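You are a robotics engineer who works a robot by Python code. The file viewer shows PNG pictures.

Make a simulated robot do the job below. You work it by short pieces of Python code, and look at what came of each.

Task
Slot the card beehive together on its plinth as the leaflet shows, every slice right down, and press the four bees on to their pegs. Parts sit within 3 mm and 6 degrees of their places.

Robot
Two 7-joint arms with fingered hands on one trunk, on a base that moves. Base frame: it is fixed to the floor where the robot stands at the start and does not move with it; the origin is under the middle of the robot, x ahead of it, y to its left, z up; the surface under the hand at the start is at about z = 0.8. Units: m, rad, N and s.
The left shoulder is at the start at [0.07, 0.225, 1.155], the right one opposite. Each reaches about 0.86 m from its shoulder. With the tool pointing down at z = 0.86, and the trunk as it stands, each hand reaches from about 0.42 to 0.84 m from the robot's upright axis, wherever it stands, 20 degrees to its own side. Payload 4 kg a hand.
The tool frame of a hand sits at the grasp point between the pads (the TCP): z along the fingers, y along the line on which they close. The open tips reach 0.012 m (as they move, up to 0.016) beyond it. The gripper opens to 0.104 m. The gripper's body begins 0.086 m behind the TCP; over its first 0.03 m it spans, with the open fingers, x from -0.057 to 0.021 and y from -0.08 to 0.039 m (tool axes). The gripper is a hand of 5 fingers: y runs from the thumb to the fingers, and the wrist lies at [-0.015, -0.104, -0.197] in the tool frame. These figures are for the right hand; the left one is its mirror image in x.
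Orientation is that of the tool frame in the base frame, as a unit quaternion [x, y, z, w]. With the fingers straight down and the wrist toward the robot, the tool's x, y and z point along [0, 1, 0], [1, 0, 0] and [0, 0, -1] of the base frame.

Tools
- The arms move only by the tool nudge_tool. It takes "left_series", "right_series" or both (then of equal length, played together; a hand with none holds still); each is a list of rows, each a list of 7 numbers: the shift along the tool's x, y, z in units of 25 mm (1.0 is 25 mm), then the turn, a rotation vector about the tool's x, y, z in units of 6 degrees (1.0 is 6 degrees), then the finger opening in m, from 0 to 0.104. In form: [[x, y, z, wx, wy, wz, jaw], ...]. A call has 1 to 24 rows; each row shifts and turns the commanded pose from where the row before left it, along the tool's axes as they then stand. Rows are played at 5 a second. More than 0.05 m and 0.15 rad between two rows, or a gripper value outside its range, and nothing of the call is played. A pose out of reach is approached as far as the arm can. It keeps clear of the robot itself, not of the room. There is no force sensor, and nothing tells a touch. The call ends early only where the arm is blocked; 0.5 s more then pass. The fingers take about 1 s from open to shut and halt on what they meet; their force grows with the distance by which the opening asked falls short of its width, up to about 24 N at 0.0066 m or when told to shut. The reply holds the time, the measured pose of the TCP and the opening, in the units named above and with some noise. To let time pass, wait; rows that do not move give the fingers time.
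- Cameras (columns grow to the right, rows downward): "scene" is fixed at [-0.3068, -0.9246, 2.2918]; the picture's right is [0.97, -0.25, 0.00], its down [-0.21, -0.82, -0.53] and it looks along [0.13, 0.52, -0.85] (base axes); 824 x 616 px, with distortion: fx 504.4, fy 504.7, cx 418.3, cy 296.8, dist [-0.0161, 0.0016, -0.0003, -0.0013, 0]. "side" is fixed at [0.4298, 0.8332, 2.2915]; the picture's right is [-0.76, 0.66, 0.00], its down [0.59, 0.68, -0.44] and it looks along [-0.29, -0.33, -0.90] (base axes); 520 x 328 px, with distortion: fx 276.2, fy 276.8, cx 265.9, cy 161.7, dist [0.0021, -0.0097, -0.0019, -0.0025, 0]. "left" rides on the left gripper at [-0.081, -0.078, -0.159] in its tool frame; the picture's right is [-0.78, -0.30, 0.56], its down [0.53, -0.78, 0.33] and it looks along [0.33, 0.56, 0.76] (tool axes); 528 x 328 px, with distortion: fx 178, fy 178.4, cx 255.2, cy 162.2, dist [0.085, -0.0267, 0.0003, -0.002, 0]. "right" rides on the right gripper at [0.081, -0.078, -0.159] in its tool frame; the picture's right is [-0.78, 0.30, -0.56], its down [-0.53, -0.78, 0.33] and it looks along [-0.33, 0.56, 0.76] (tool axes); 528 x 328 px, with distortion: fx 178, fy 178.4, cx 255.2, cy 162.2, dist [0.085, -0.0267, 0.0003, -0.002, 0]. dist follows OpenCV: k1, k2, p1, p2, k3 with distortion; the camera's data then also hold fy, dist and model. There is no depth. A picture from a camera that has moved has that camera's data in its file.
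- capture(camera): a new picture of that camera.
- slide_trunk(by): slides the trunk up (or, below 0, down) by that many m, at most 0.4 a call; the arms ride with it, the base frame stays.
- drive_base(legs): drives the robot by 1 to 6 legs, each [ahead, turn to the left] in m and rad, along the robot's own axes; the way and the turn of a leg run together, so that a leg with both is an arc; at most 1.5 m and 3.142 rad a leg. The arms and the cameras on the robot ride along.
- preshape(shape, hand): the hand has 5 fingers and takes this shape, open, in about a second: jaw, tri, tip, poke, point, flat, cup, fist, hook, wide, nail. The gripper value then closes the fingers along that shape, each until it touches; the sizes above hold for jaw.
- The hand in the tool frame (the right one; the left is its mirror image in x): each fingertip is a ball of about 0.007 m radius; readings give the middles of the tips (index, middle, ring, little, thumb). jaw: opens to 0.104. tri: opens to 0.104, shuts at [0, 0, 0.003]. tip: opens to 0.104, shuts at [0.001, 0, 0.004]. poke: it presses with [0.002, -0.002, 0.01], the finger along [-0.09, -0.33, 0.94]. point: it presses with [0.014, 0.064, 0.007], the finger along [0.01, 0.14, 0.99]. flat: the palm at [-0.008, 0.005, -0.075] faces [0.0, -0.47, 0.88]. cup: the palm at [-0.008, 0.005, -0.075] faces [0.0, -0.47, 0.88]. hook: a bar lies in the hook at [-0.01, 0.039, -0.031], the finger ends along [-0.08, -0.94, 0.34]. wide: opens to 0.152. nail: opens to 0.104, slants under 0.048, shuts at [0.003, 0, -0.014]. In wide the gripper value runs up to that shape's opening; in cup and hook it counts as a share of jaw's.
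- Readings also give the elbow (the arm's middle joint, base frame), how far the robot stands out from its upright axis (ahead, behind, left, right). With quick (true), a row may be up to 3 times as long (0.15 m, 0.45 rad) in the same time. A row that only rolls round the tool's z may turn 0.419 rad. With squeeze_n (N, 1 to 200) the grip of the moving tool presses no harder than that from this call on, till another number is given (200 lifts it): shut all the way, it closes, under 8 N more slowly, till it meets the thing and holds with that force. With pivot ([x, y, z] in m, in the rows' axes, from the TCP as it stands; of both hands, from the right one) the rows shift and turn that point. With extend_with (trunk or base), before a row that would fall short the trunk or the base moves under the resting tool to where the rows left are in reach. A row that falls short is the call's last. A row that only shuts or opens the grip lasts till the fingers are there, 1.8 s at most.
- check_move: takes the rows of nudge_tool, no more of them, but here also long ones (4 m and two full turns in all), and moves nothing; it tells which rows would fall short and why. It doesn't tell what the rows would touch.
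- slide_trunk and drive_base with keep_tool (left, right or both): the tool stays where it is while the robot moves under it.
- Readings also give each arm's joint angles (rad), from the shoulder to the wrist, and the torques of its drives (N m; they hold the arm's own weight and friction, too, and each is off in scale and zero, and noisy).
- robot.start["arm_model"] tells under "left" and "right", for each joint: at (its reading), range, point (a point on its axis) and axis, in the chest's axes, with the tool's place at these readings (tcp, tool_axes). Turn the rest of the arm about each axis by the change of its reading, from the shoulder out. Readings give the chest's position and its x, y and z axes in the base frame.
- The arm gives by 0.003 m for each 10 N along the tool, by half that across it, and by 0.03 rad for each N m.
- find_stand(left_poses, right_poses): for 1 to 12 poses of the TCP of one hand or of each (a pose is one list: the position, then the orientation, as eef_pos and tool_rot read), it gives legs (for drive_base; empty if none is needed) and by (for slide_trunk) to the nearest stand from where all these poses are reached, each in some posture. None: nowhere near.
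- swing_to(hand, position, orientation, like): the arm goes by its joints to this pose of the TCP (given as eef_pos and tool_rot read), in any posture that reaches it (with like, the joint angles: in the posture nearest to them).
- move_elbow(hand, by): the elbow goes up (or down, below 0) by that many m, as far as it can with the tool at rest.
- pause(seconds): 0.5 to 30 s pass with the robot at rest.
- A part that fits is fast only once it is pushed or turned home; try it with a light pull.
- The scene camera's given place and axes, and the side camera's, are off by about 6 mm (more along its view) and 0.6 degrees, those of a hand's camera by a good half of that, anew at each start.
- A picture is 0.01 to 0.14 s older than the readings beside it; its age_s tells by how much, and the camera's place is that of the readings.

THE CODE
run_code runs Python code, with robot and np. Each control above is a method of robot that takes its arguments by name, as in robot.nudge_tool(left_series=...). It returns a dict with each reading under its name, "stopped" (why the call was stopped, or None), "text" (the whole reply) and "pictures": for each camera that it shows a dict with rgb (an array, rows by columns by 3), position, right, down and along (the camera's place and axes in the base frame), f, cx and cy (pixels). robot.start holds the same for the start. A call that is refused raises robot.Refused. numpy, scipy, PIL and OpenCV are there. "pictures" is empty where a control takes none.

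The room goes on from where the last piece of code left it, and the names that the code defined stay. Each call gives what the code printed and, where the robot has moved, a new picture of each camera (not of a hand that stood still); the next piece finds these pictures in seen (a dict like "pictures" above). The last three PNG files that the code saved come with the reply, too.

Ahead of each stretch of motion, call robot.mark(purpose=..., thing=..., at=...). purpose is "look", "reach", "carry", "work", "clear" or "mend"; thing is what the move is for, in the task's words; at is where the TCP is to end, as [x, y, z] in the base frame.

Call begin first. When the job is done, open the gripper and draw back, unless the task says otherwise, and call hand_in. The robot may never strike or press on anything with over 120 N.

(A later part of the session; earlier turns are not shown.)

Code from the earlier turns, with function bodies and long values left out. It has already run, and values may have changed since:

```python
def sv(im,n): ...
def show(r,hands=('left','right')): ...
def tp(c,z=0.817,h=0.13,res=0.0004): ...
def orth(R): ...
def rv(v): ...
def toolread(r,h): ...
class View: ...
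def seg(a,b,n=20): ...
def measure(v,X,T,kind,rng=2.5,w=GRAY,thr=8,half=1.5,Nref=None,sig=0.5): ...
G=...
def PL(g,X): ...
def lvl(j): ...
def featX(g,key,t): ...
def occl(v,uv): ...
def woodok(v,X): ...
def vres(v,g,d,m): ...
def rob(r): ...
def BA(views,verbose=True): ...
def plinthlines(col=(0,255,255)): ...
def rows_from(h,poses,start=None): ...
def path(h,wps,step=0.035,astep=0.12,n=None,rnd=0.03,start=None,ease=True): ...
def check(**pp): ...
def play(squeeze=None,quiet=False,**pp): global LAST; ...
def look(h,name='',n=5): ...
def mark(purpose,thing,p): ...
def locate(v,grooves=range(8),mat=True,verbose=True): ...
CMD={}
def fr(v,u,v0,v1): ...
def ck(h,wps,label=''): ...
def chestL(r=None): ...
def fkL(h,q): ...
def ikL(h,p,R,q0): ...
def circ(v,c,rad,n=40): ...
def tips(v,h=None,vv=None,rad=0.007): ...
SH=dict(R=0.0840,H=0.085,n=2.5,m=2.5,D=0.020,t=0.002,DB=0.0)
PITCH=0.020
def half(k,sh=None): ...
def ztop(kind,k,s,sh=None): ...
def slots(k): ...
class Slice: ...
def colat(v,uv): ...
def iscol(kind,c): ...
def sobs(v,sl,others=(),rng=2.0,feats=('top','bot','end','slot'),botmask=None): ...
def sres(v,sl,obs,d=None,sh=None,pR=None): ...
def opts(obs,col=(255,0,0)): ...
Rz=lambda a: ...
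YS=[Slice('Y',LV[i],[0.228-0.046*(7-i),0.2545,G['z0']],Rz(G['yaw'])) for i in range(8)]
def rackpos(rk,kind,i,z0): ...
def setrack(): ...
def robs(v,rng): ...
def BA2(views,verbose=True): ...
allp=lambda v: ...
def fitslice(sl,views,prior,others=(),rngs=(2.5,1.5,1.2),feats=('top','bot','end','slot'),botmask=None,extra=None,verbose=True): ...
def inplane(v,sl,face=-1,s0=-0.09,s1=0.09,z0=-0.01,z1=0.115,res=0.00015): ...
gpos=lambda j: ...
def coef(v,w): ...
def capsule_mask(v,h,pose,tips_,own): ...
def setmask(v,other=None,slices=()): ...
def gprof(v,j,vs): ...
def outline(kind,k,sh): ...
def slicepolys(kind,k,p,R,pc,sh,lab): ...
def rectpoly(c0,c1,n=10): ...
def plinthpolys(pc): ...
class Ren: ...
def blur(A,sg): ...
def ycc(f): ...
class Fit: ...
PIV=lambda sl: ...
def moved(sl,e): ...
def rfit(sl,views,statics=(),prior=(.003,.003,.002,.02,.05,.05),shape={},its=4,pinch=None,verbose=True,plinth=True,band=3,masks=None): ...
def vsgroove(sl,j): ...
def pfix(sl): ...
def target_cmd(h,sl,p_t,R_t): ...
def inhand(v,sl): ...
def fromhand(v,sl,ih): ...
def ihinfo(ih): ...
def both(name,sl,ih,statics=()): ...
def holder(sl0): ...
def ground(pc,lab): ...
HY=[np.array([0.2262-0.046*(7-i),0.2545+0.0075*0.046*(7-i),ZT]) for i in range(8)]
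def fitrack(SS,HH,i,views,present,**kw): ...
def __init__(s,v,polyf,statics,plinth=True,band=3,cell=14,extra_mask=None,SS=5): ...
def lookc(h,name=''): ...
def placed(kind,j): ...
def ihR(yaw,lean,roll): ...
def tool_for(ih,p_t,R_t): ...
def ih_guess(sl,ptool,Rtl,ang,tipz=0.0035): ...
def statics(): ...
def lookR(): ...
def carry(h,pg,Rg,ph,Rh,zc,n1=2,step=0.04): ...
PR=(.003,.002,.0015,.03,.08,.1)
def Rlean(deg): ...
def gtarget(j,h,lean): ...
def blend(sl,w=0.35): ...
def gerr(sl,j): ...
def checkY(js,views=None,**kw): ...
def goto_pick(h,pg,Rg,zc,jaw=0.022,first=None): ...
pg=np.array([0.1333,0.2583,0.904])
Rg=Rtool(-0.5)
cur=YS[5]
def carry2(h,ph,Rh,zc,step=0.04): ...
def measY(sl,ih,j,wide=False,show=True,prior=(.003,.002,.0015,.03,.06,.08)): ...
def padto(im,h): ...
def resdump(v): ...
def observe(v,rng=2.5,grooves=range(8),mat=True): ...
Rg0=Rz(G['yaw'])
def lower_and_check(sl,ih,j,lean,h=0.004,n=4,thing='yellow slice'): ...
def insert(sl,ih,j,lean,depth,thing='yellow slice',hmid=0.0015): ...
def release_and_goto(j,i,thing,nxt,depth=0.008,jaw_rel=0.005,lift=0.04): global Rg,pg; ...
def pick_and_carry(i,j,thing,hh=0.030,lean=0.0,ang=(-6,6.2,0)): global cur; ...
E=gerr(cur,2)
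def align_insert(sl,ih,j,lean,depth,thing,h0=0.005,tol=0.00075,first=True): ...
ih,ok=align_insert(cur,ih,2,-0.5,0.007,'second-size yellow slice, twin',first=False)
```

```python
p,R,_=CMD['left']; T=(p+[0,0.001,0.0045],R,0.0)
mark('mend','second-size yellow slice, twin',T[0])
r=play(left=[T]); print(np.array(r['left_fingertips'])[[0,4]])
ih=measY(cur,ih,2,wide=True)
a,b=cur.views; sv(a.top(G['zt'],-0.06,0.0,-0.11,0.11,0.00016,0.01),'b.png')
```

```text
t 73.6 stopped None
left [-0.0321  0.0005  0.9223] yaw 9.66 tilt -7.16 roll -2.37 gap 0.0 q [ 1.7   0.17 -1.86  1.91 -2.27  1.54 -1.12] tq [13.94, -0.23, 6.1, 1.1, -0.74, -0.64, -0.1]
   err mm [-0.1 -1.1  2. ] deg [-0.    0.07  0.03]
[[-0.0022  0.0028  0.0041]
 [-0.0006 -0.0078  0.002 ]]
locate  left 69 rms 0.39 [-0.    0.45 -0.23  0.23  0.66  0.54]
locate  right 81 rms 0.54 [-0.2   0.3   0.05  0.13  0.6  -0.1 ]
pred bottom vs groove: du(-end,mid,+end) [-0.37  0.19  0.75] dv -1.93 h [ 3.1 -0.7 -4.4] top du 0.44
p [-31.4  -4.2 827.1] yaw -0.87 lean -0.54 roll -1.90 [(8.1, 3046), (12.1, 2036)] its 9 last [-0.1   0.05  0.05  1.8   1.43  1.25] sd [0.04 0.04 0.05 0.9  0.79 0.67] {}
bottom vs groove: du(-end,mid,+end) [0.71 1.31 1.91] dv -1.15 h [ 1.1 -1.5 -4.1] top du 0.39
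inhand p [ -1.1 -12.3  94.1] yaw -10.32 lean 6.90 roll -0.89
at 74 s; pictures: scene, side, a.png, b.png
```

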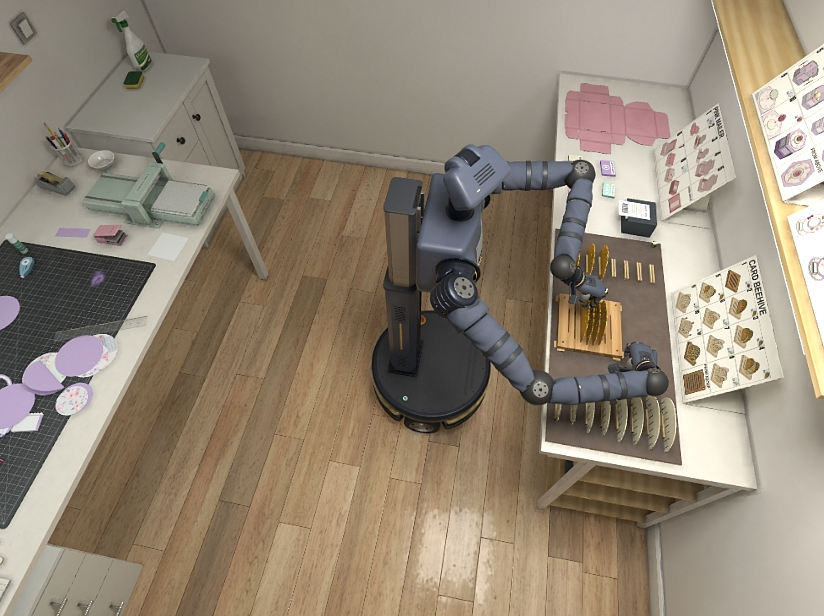

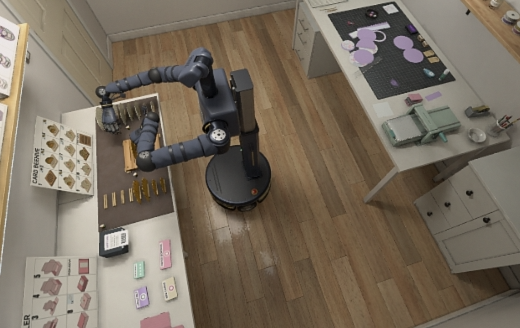

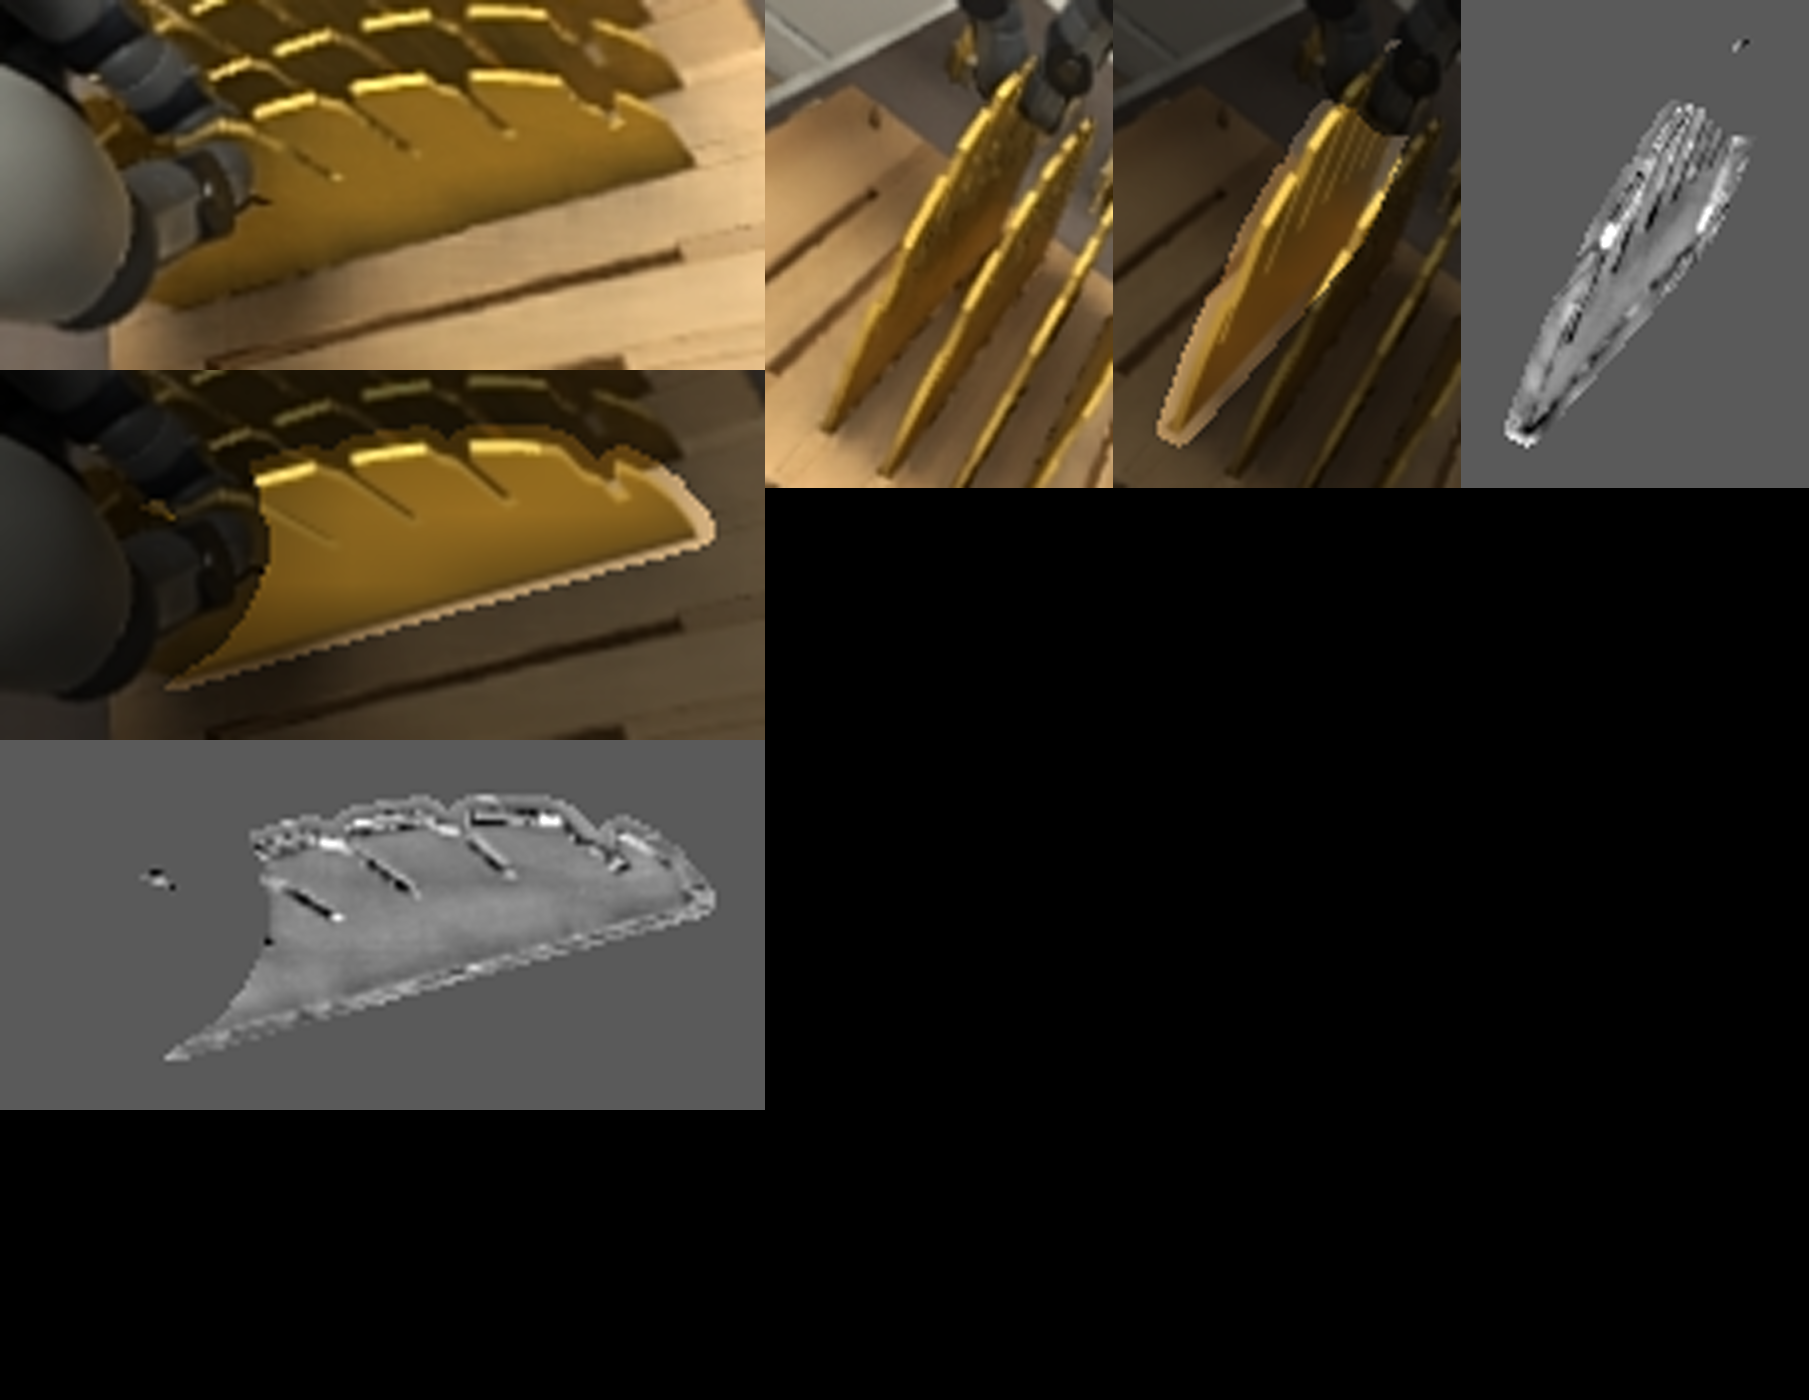

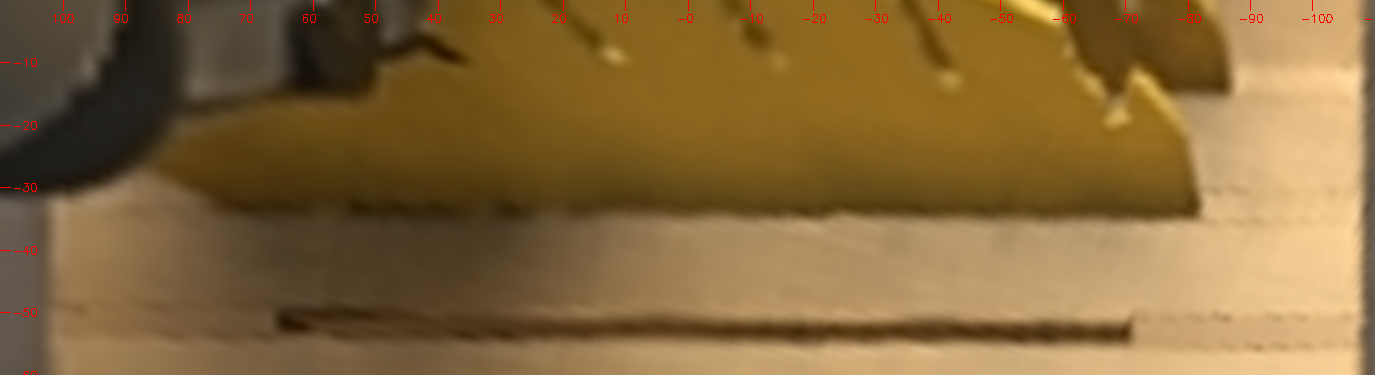

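```python
p,R,_=CMD['left']; T1=(p+[-0.0003,0.0022,0.0015],R,0.0)
c=cur.p+[0,0.0022,0]; D=rv([np.radians(1.2),0,0])
T2=(T1[0]+[0,0,-0.004],R,0.0)
T3=(c+D@(T1[0]-c)+[0,-0.0005,-0.0075],D@R,0.0)
r=play(left=[T1,T1,T2,T3]); print(np.array(r['left_fingertips'])[[0,4]])
ih=measY(cur,ih,2,wide=True)
```

```text
t 74.9 stopped None
left [-0.0319  0.0015  0.9146] yaw 9.50 tilt -7.60 roll -1.24 gap 0.0 q [ 1.7   0.15 -1.87  1.9  -2.28  1.55 -1.12] tq [14.47, 1.39, 6.55, 0.79, -0.97, 0.05, -0.03]
   err mm [0.5 0.1 0.2] deg [-0.03 -0.17  0.01]
[[-0.0022  0.0028  0.0041]
 [-0.0006 -0.0078  0.002 ]]
locate  left 69 rms 0.30 [-0.51 -0.08 -0.03  0.12  0.79 -0.6 ]
locate  right 80 rms 0.50 [-0.02  0.24  0.07  0.28  0.55  0.02]
pred bottom vs groove: du(-end,mid,+end) [0.49 1.13 1.77] dv -0.06 h [-7.6 -8.7 -9.7] top du -0.22
p [-30.1  -3.5 819.5] yaw -1.29 lean -1.52 roll -0.73 [(10.0, 2742), (12.4, 1919)] its 9 last [-0.03  0.01 -0.08 -1.22  0.34  0.48] sd [0.05 0.04 0.05 0.97 0.86 0.82] {}
bottom vs groove: du(-end,mid,+end) [1.37 2.55 3.73] dv -0.47 h [ -8.2  -9.2 -10.2] top du -0.06
inhand p [ -1.8 -11.1  94.8] yaw -10.71 lean 6.16 roll -0.93
at 75 s; pictures: scene, left, side, a.png
```

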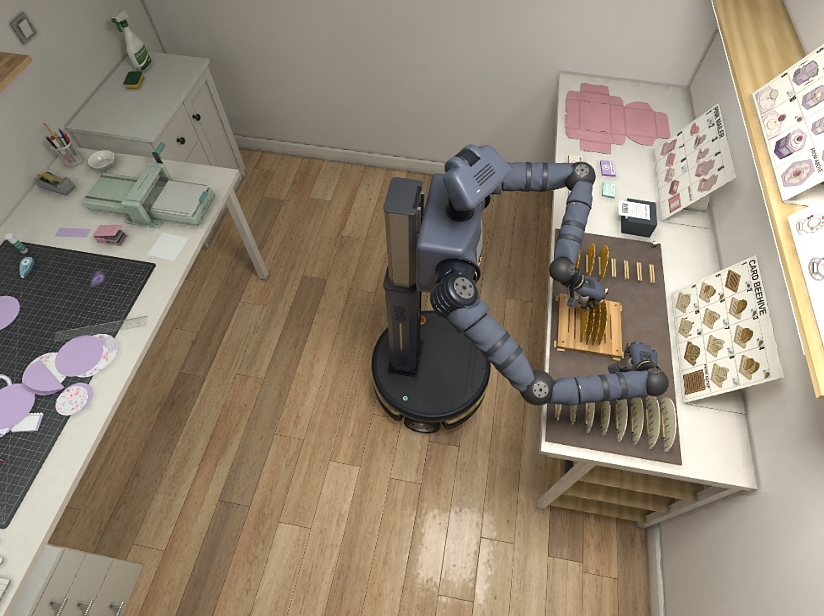

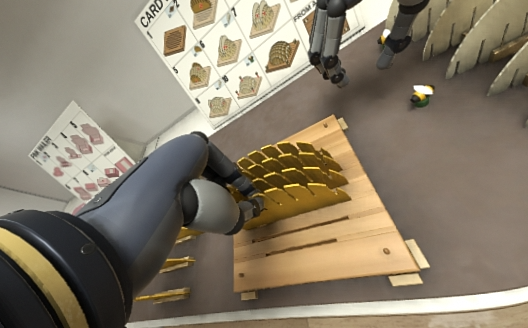

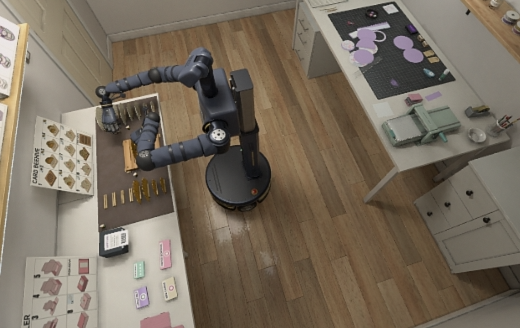

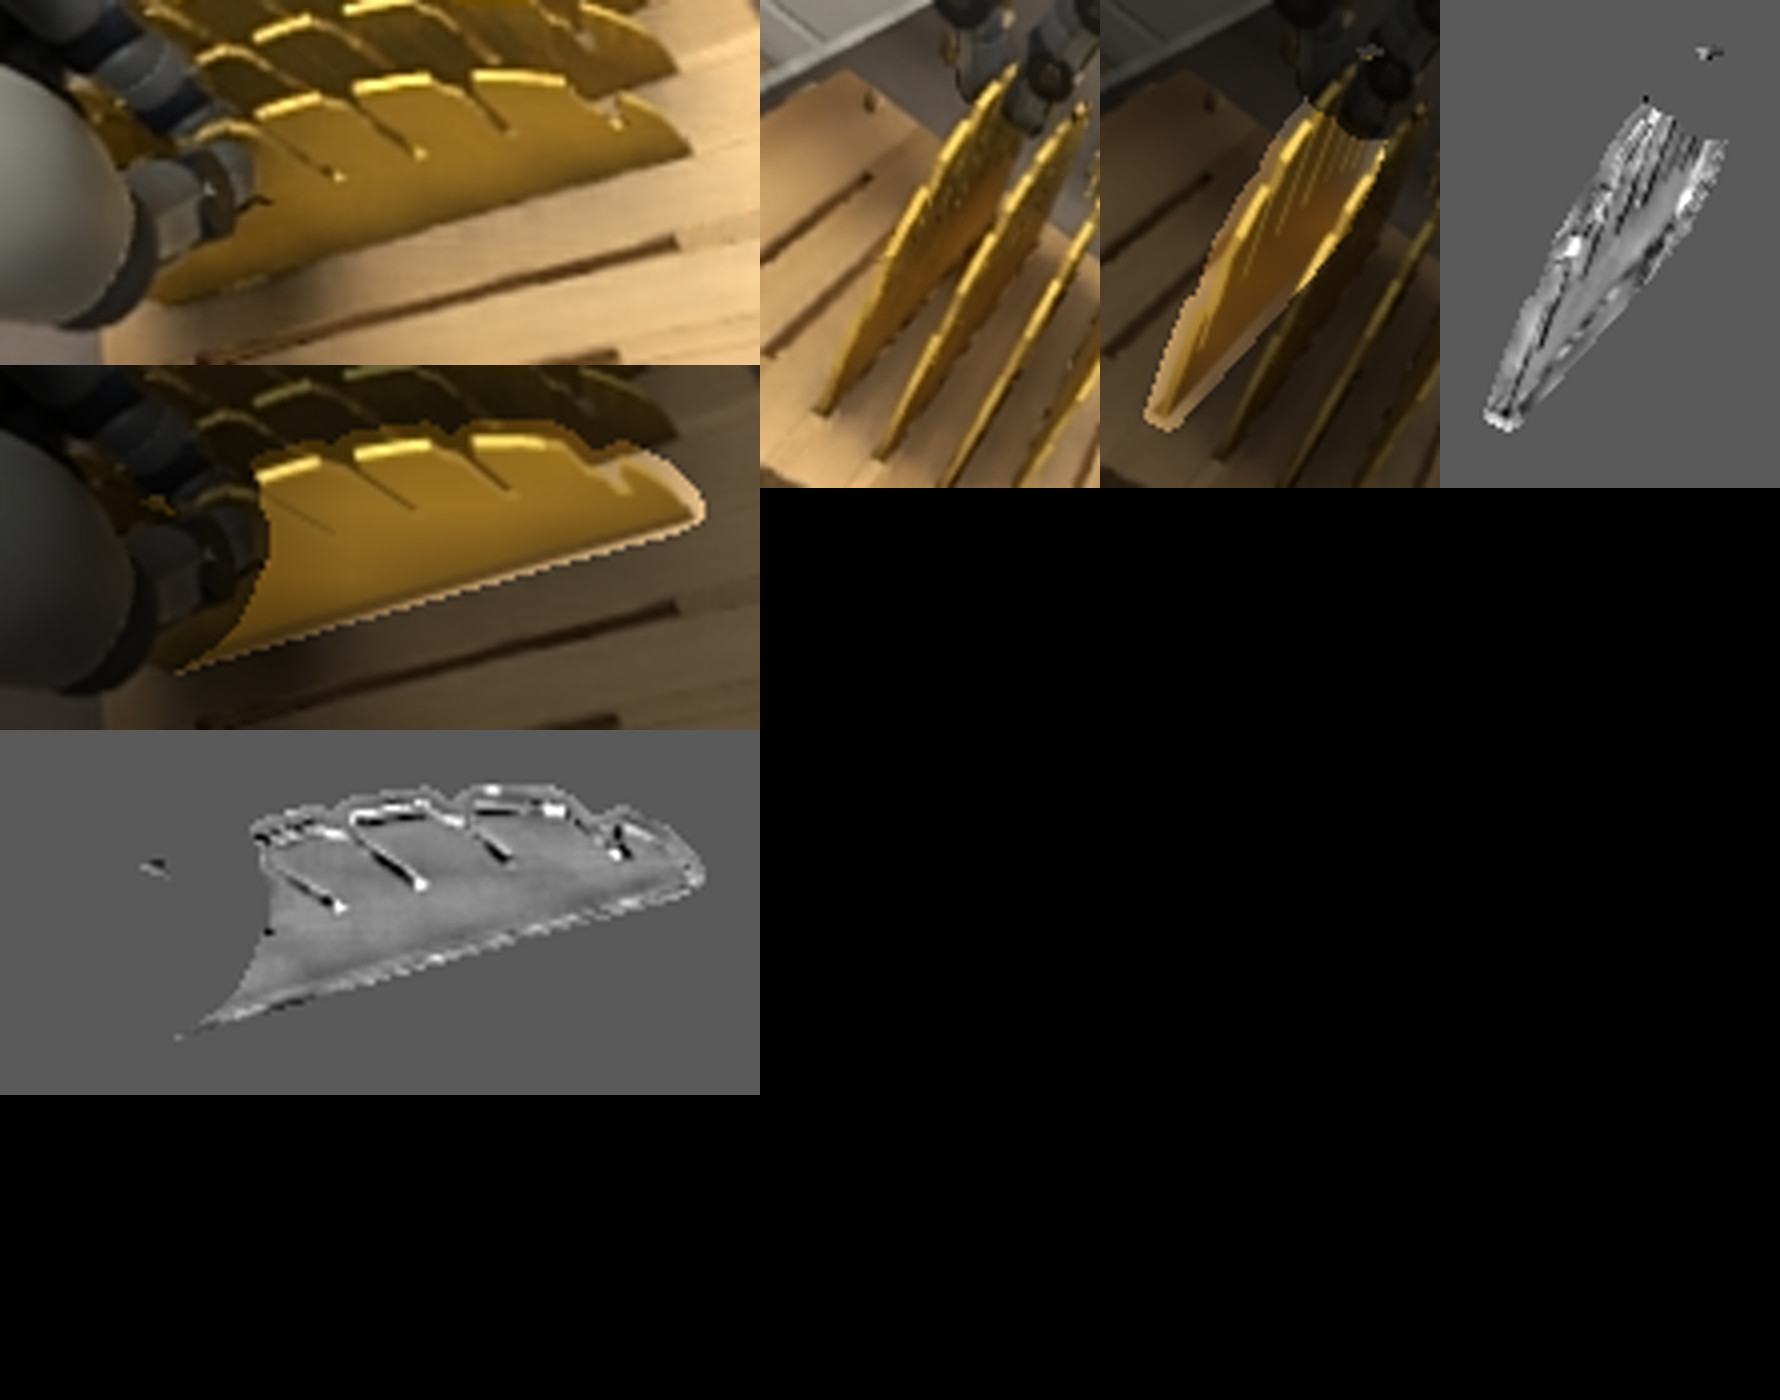

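```python
release_and_goto(2,3,'second-size yellow slice, twin','third-size yellow slice',depth=0.007)
```

```text
t 79.7 stopped None
left [0.0433 0.2573 0.8958] yaw -0.40 tilt -0.03 roll -0.16 gap 0.0203 q [ 1.71  0.89 -1.95  1.89 -2.21  0.98 -1.89] tq [13.74, -0.77, 6.78, 0.71, -0.87, -0.6, -0.06]
   err mm [-0.3 -1.   0.4] deg [-0.16 -0.03  0.1 ]
tool [0.0435 0.2579 0.8955]
p [ 42.9 256.3 809.1] yaw -1.05 lean -0.14 roll -0.12 [(16.8, 2307)] its 7 last [ 0.03  0.   -0.25 -1.54  2.95 -0.66] sd [0.11 0.08 0.17 1.32 1.99 1.12] {}
   top [0.0427 0.2565 0.8993]
p [ -2.9 256.6 808.6] yaw -0.61 lean -0.20 roll -0.08 [(10.0, 2531)] its 9 last [ 0.02  0.09 -0.06  0.93 -0.21  0.54] sd [0.04 0.06 0.11 1.07 0.86 0.55] {}
   top [-0.0032  0.2567  0.8989]
locate  right 90 rms 0.60 [-0.09  0.92 -0.01  0.13  0.54 -0.61]
p [-33.7  -3.5 814.3] yaw -0.17 lean 0.66 roll -0.11 [(12.3, 1923)] its 7 last [-0.03  0.02 -0.13 -3.91  0.26  0.46] sd [0.05 0.1  0.1  1.42 1.04 0.61] {}
bottom vs groove: du(-end,mid,+end) [-0.6  -0.97 -1.34] dv -0.42 h [-14.2 -14.4 -14.5] top du 0.18
at 80 s; pictures: scene, left, side, a.png
```

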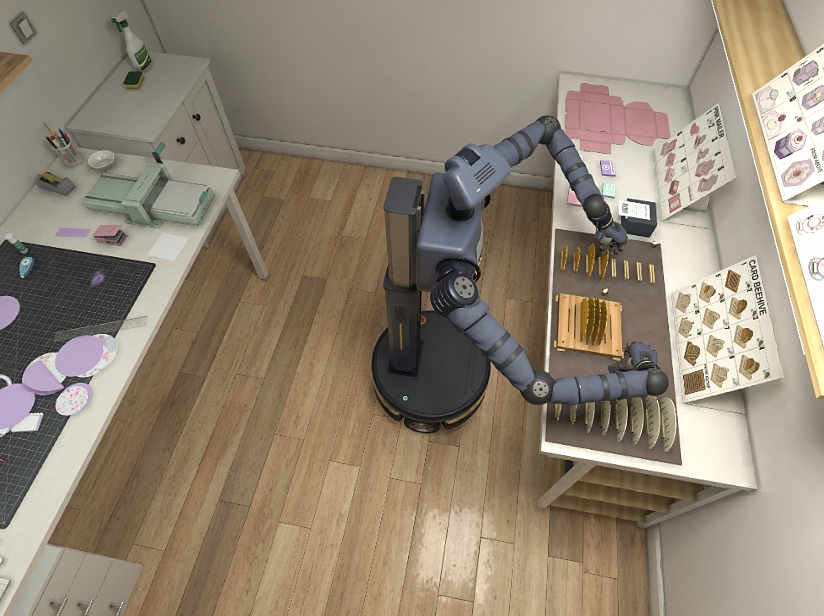

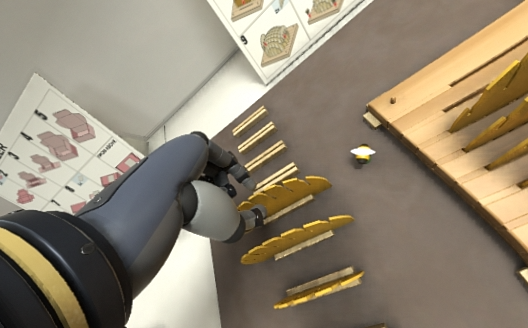

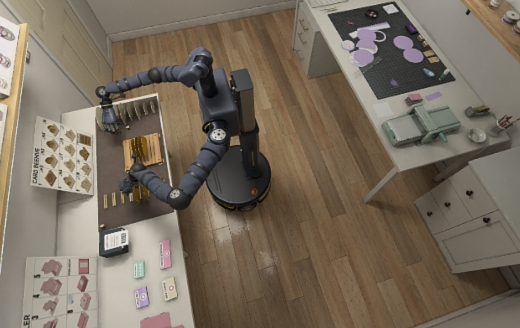

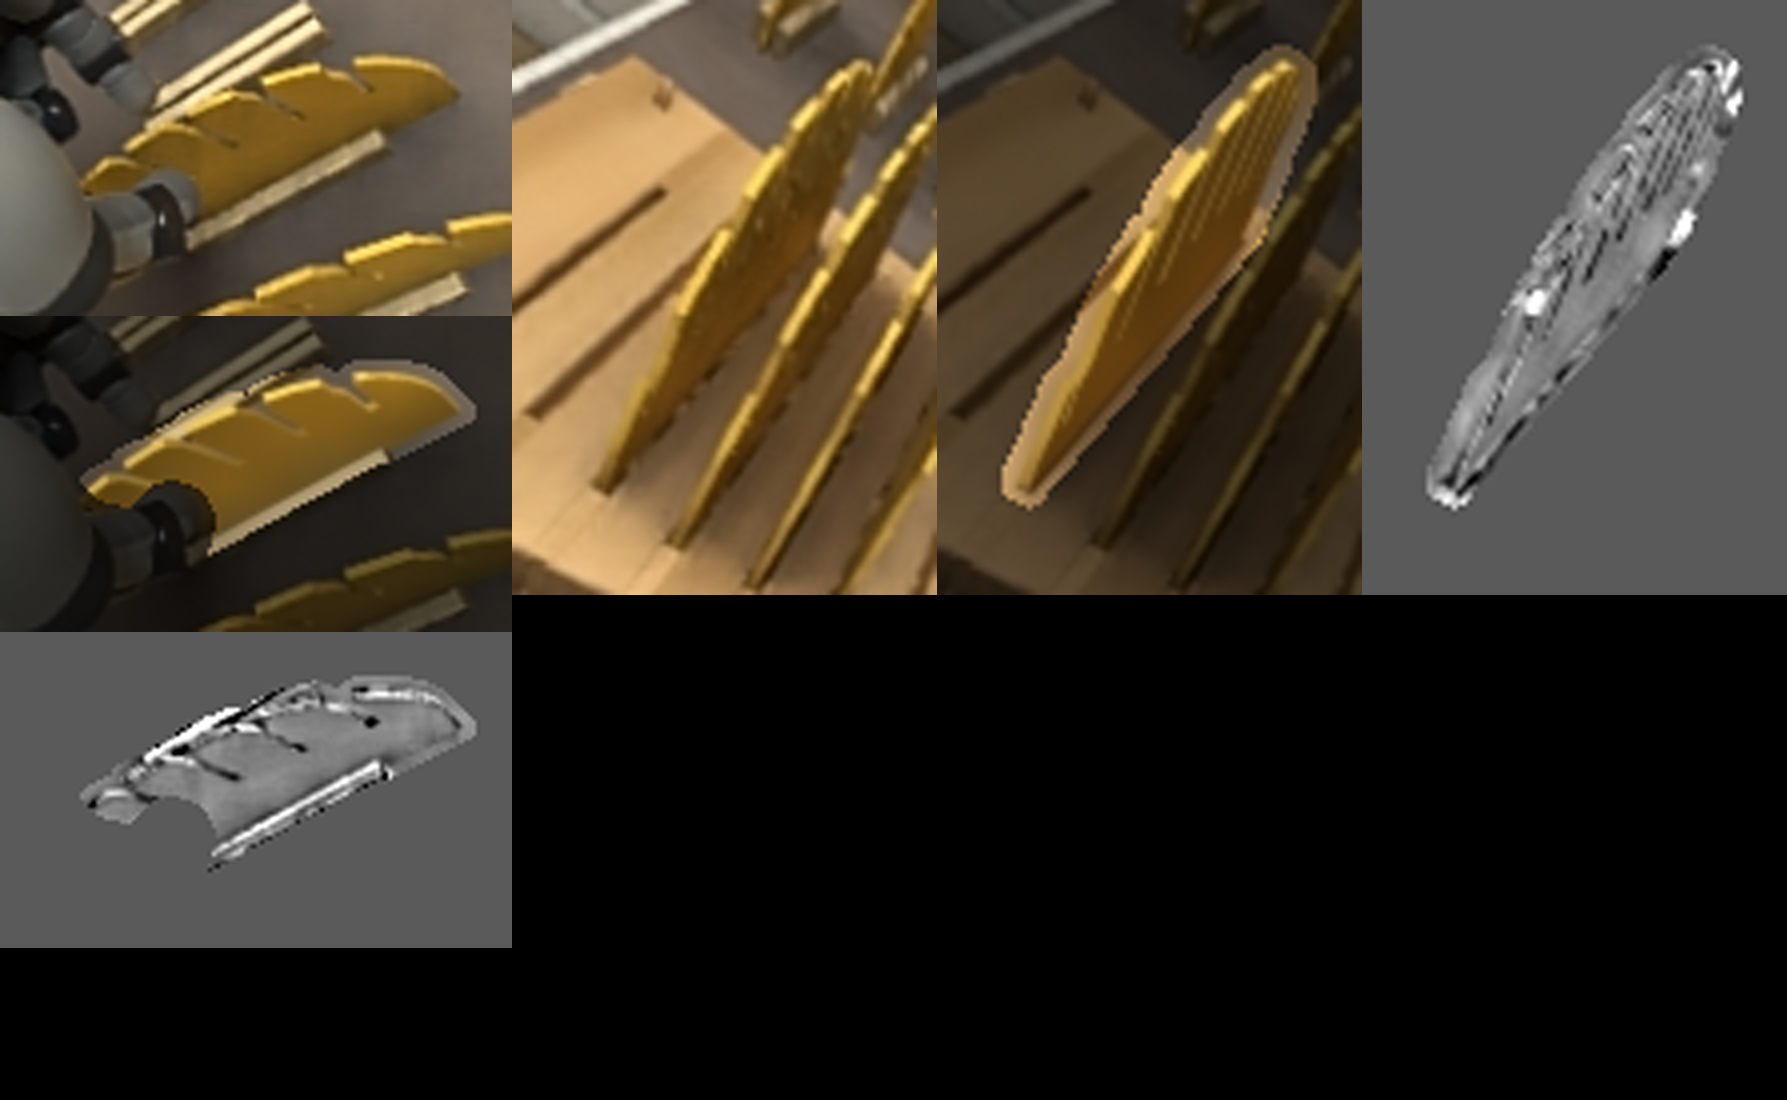

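```python
def Rsl(lean,roll): return Rg0@rv([0,np.radians(lean),0])@rv([np.radians(roll),0,0])
def gpose(j,h,lean,roll=0,dv=0,du=0):
    R=Rsl(lean,roll); return gpos(j)+Rg0@np.array([du+np.tan(np.radians(lean))*min(h,0.003),dv,h]),R
def align_insert(sl,ih,j,lean,depth,thing,tol=0.0007,hs=(0.006,0.0045,0.0045,0.0045),n0=4):
    roll=np.degrees(0.002/half(sl.k)); dv=0.001
    for k,h in enumerate(hs):
        P=gpose(j,h,lean,roll,dv); T=target_cmd('left',sl,*P); mark('carry',thing,T[0])
        play(left=path('left',[T],n=n0 if k==0 else 1))
        ih=measY(sl,ih,j); ih=blend(sl,0.4); E=gerr(sl,j); E[:,0]-=((P[0]-gpos(j))@Rg0)[0]; print('   resid du',np.round(E[:,0]*1e3,2),'dv %.2f'%((E[1,1]-dv)*1e3))
        if np.abs(E[:,0]).max()<tol*(1 if k==0 else 1.3) and abs(E[1,1]-dv)<0.001:
            Ts=[target_cmd('left',sl,*q) for q in(gpose(j,0.003,lean,roll,dv),gpose(j,-0.0012,lean,roll,dv),gpose(j,-0.0013,lean,roll,-0.0004),gpose(j,-0.0015,lean,roll,-0.0004),gpose(j,-depth,lean,roll*0.3,-0.0002))]
            mark('work',thing,Ts[-1][0]); r=play(left=Ts); print(np.array(r['left_fingertips'])[[0,4]])
            return measY(sl,ih,j),True
    return ih,False
ih=pick_and_carry(3,6,'third-size yellow slice',hh=0.035,lean=1.5,ang=(-8,6.5,0))
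```

```text
[[-0.0017  0.0018  0.0033]
 [ 0.0001 -0.0102  0.0029]]
[[-0.0036  0.0035  0.0048]
 [-0.0001 -0.0068  0.0014]]
p [ 30.8 256.8 838.8] yaw -15.54 lean 8.28 roll -2.87 [(14.0, 2474)] its 6 last [ 0.11  0.06 -0.26 -0.52  1.09 -0.83] sd [0.09 0.09 0.19 1.65 1.16 1.46] {}
inhand p [ -1.8 -12.5  86.9] yaw -15.06 lean 8.30 roll -2.82
t 85.3 stopped None
left [ 0.0485 -0.0036  0.9506] yaw 14.28 tilt -7.17 roll 0.85 gap 0.0 q [ 1.79  0.07 -1.89  1.57 -2.11  1.44 -1.3 ] tq [16.19, 1.65, 5.98, -0.11, -0.93, -0.07, -0.01]
   err mm [-0.1 -0.6 -0.8] deg [-0.15  0.1  -0.05]
[[-0.0019  0.0044  0.0044]
 [ 0.0007 -0.0074  0.0032]]
locate  left 36 rms 0.43 [ 0.37 -0.3  -0.37  0.02  0.1   0.22]
locate  right 74 rms 0.68 [ 0.09  0.7  -0.12  0.12  0.62 -0.4 ]
pred bottom vs groove: du(-end,mid,+end) [-0.1   0.01  0.11] dv -0.94 h [34.4 34.2 34. ] top du 2.53
p [ 48.4  -4.1 862.2] yaw 4.18 lean 0.91 roll -0.15 [(10.1, 2602), (14.9, 1808)] its 9 last [ 0.13  0.05  0.09  1.82 -3.86 -0.41] sd [0.05 0.07 0.1  1.3  0.86 0.78] {}
bottom vs groove: du(-end,mid,+end) [ 6.43  1.02 -4.38] dv -0.41 h [33.7 33.6 33.4] top du 2.43
inhand p [ -1.6 -11.4  87.7] yaw -10.28 lean 7.80 roll -2.22
at 85 s; pictures: scene, left, side, b.png, a.png
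```

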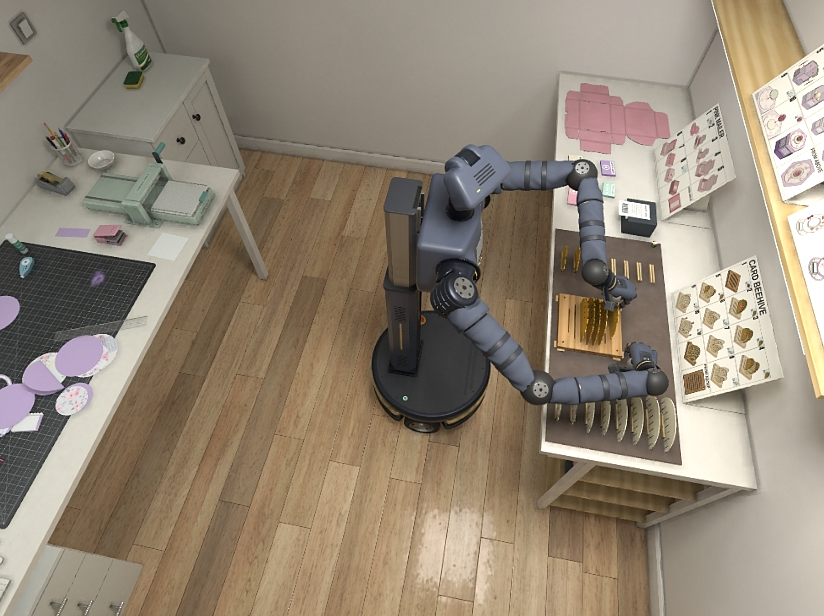

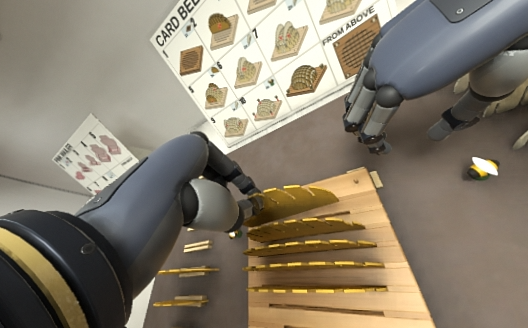

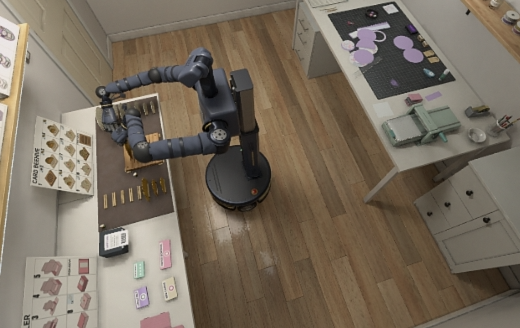

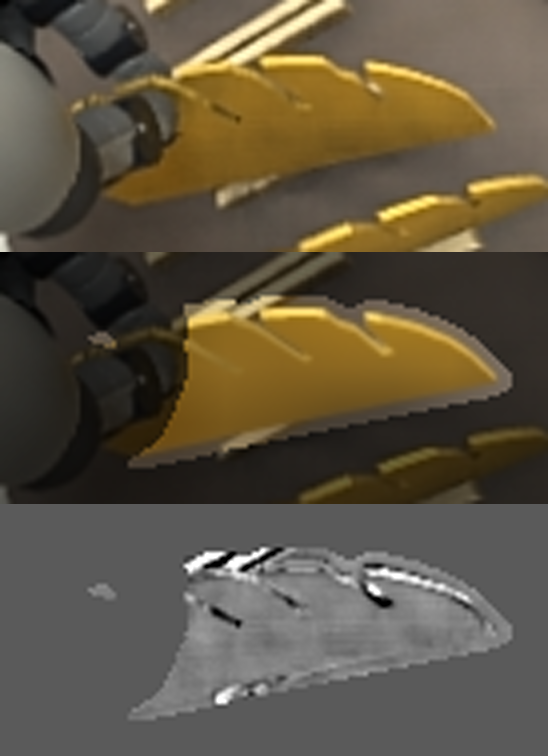

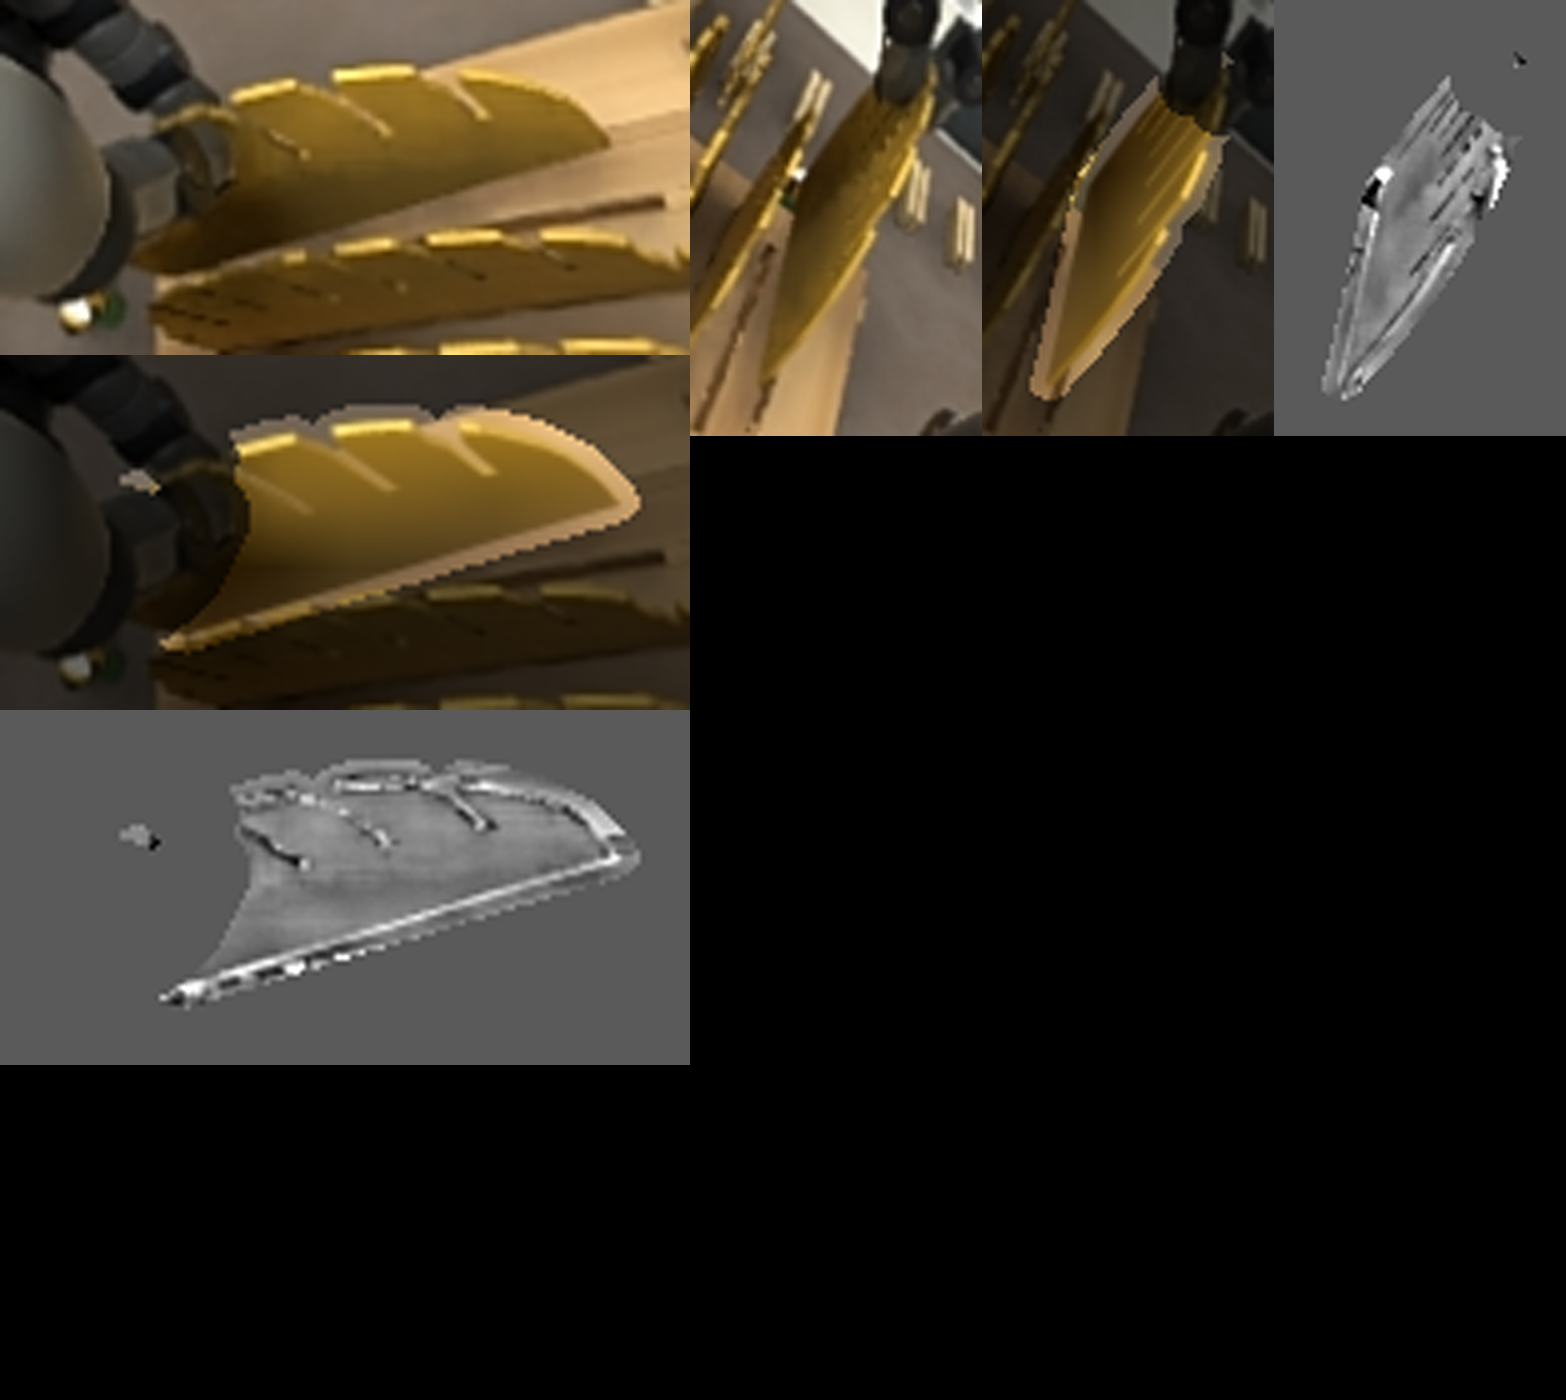

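```python
for k in range(4): SH.setdefault('h%d'%k,0.0); SH.setdefault('l%d'%k,0.0)
def half(k,sh=None):
    sh=sh or SH; return np.sqrt(sh['R']**2-((k+.5)*PITCH)**2)+sh['l%d'%k]
def ztop(kind,k,s,sh=None):
    sh=sh or SH; L=half(k,sh); s=np.asarray(s)*(L-sh['l%d'%k])/L; d=(k+.5)*PITCH
    f=lambda r:np.maximum(1-np.minimum(r/sh['R'],1)**sh['n'],0)**(1/sh['m'])
    return (sh['D'] if kind=='Y' else sh['DB'])+(sh['H']+sh['h%d'%k]/f(d))*f(np.sqrt(s**2+d*d))
a,b=cur.views
F=rfit(cur,[a,b],statics(),prior=(.003,.002,.001,.03,.06,.08),its=8); vsgroove(cur,6)
F=rfit(cur,[a,b],statics(),prior=(.003,.002,.002,.03,.06,.08),its=8,shape=dict(h2=.002,l2=.001)); vsgroove(cur,6); ih=inhand(a,cur); print(ihinfo(ih),half(2))
sv(np.hstack([padto(F[0].show(6),1300),padto(F[1].show(5),1300)]),'a.png'); resdump(a); resdump(b)
```

```text
p [ 48.9  -3.8 862.5] yaw 4.23 lean 0.39 roll 0.09 [(8.4, 2535), (14.4, 1784)] its 4 last [ 0.04  0.02  0.   -0.11 -0.42 -0.48] sd [0.05 0.07 0.1  1.38 0.76 0.79] {}
bottom vs groove: du(-end,mid,+end) [ 7.04  1.58 -3.88] dv -0.14 h [33.8 33.9 34. ] top du 2.19
p [ 48.9  -3.9 862.9] yaw 4.31 lean 0.26 roll 0.14 [(8.6, 2517), (14.8, 1774)] its 8 last [-0.02 -0.09  0.09 -1.71  1.06 -0.75] sd [0.05 0.07 0.12 1.5  0.86 0.81] {'h2': '0.08+-0.09', 'l2': '-0.38+-0.08'}
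bottom vs groove: du(-end,mid,+end) [ 7.09  1.58 -3.94] dv -0.26 h [34.1 34.3 34.4] top du 2.01
inhand p [ -1.6 -10.8  87.1] yaw -10.12 lean 7.16 roll -1.91 0.06661656105241517
('g', 1) 10 0.04+-0.23; ('e', 1, -1) 1 -0.02+-0.00; ('e', 1, 1) 1 0.07+-0.00; ('g', 6) 1 -0.21+-0.00; ('e', 6, -1) 1 0.32+-0.00; ('pu', 1) 5 -0.02+-0.04; ('pv', 1) 5 0.04+-0.12; ('mf',) 12 -0.08+-0.05; 
('g', 0) 9 0.01+-0.15; ('e', 0, -1) 1 -0.11+-0.00; ('e', 0, 1) 1 0.24+-0.00; ('g', 1) 6 0.23+-0.08; ('e', 1, -1) 1 -0.01+-0.00; ('g', 6) 6 -0.01+-0.13; ('e', 6, -1) 1 -0.07+-0.00; ('g', 7) 2 -0.13+-0.20; ('e', 7, -1) 1 -0.26+-0.00; ('pu', -1) 14 -0.02+-0.44; ('pu', 1) 14 -0.19+-0.38; ('pv', 1) 1 -0.07+-0.00; ('mf',) 3 -0.16+-0.07; ('mn',) 14 0.01+-0.09;
at 85 s; pictures: a.png
```

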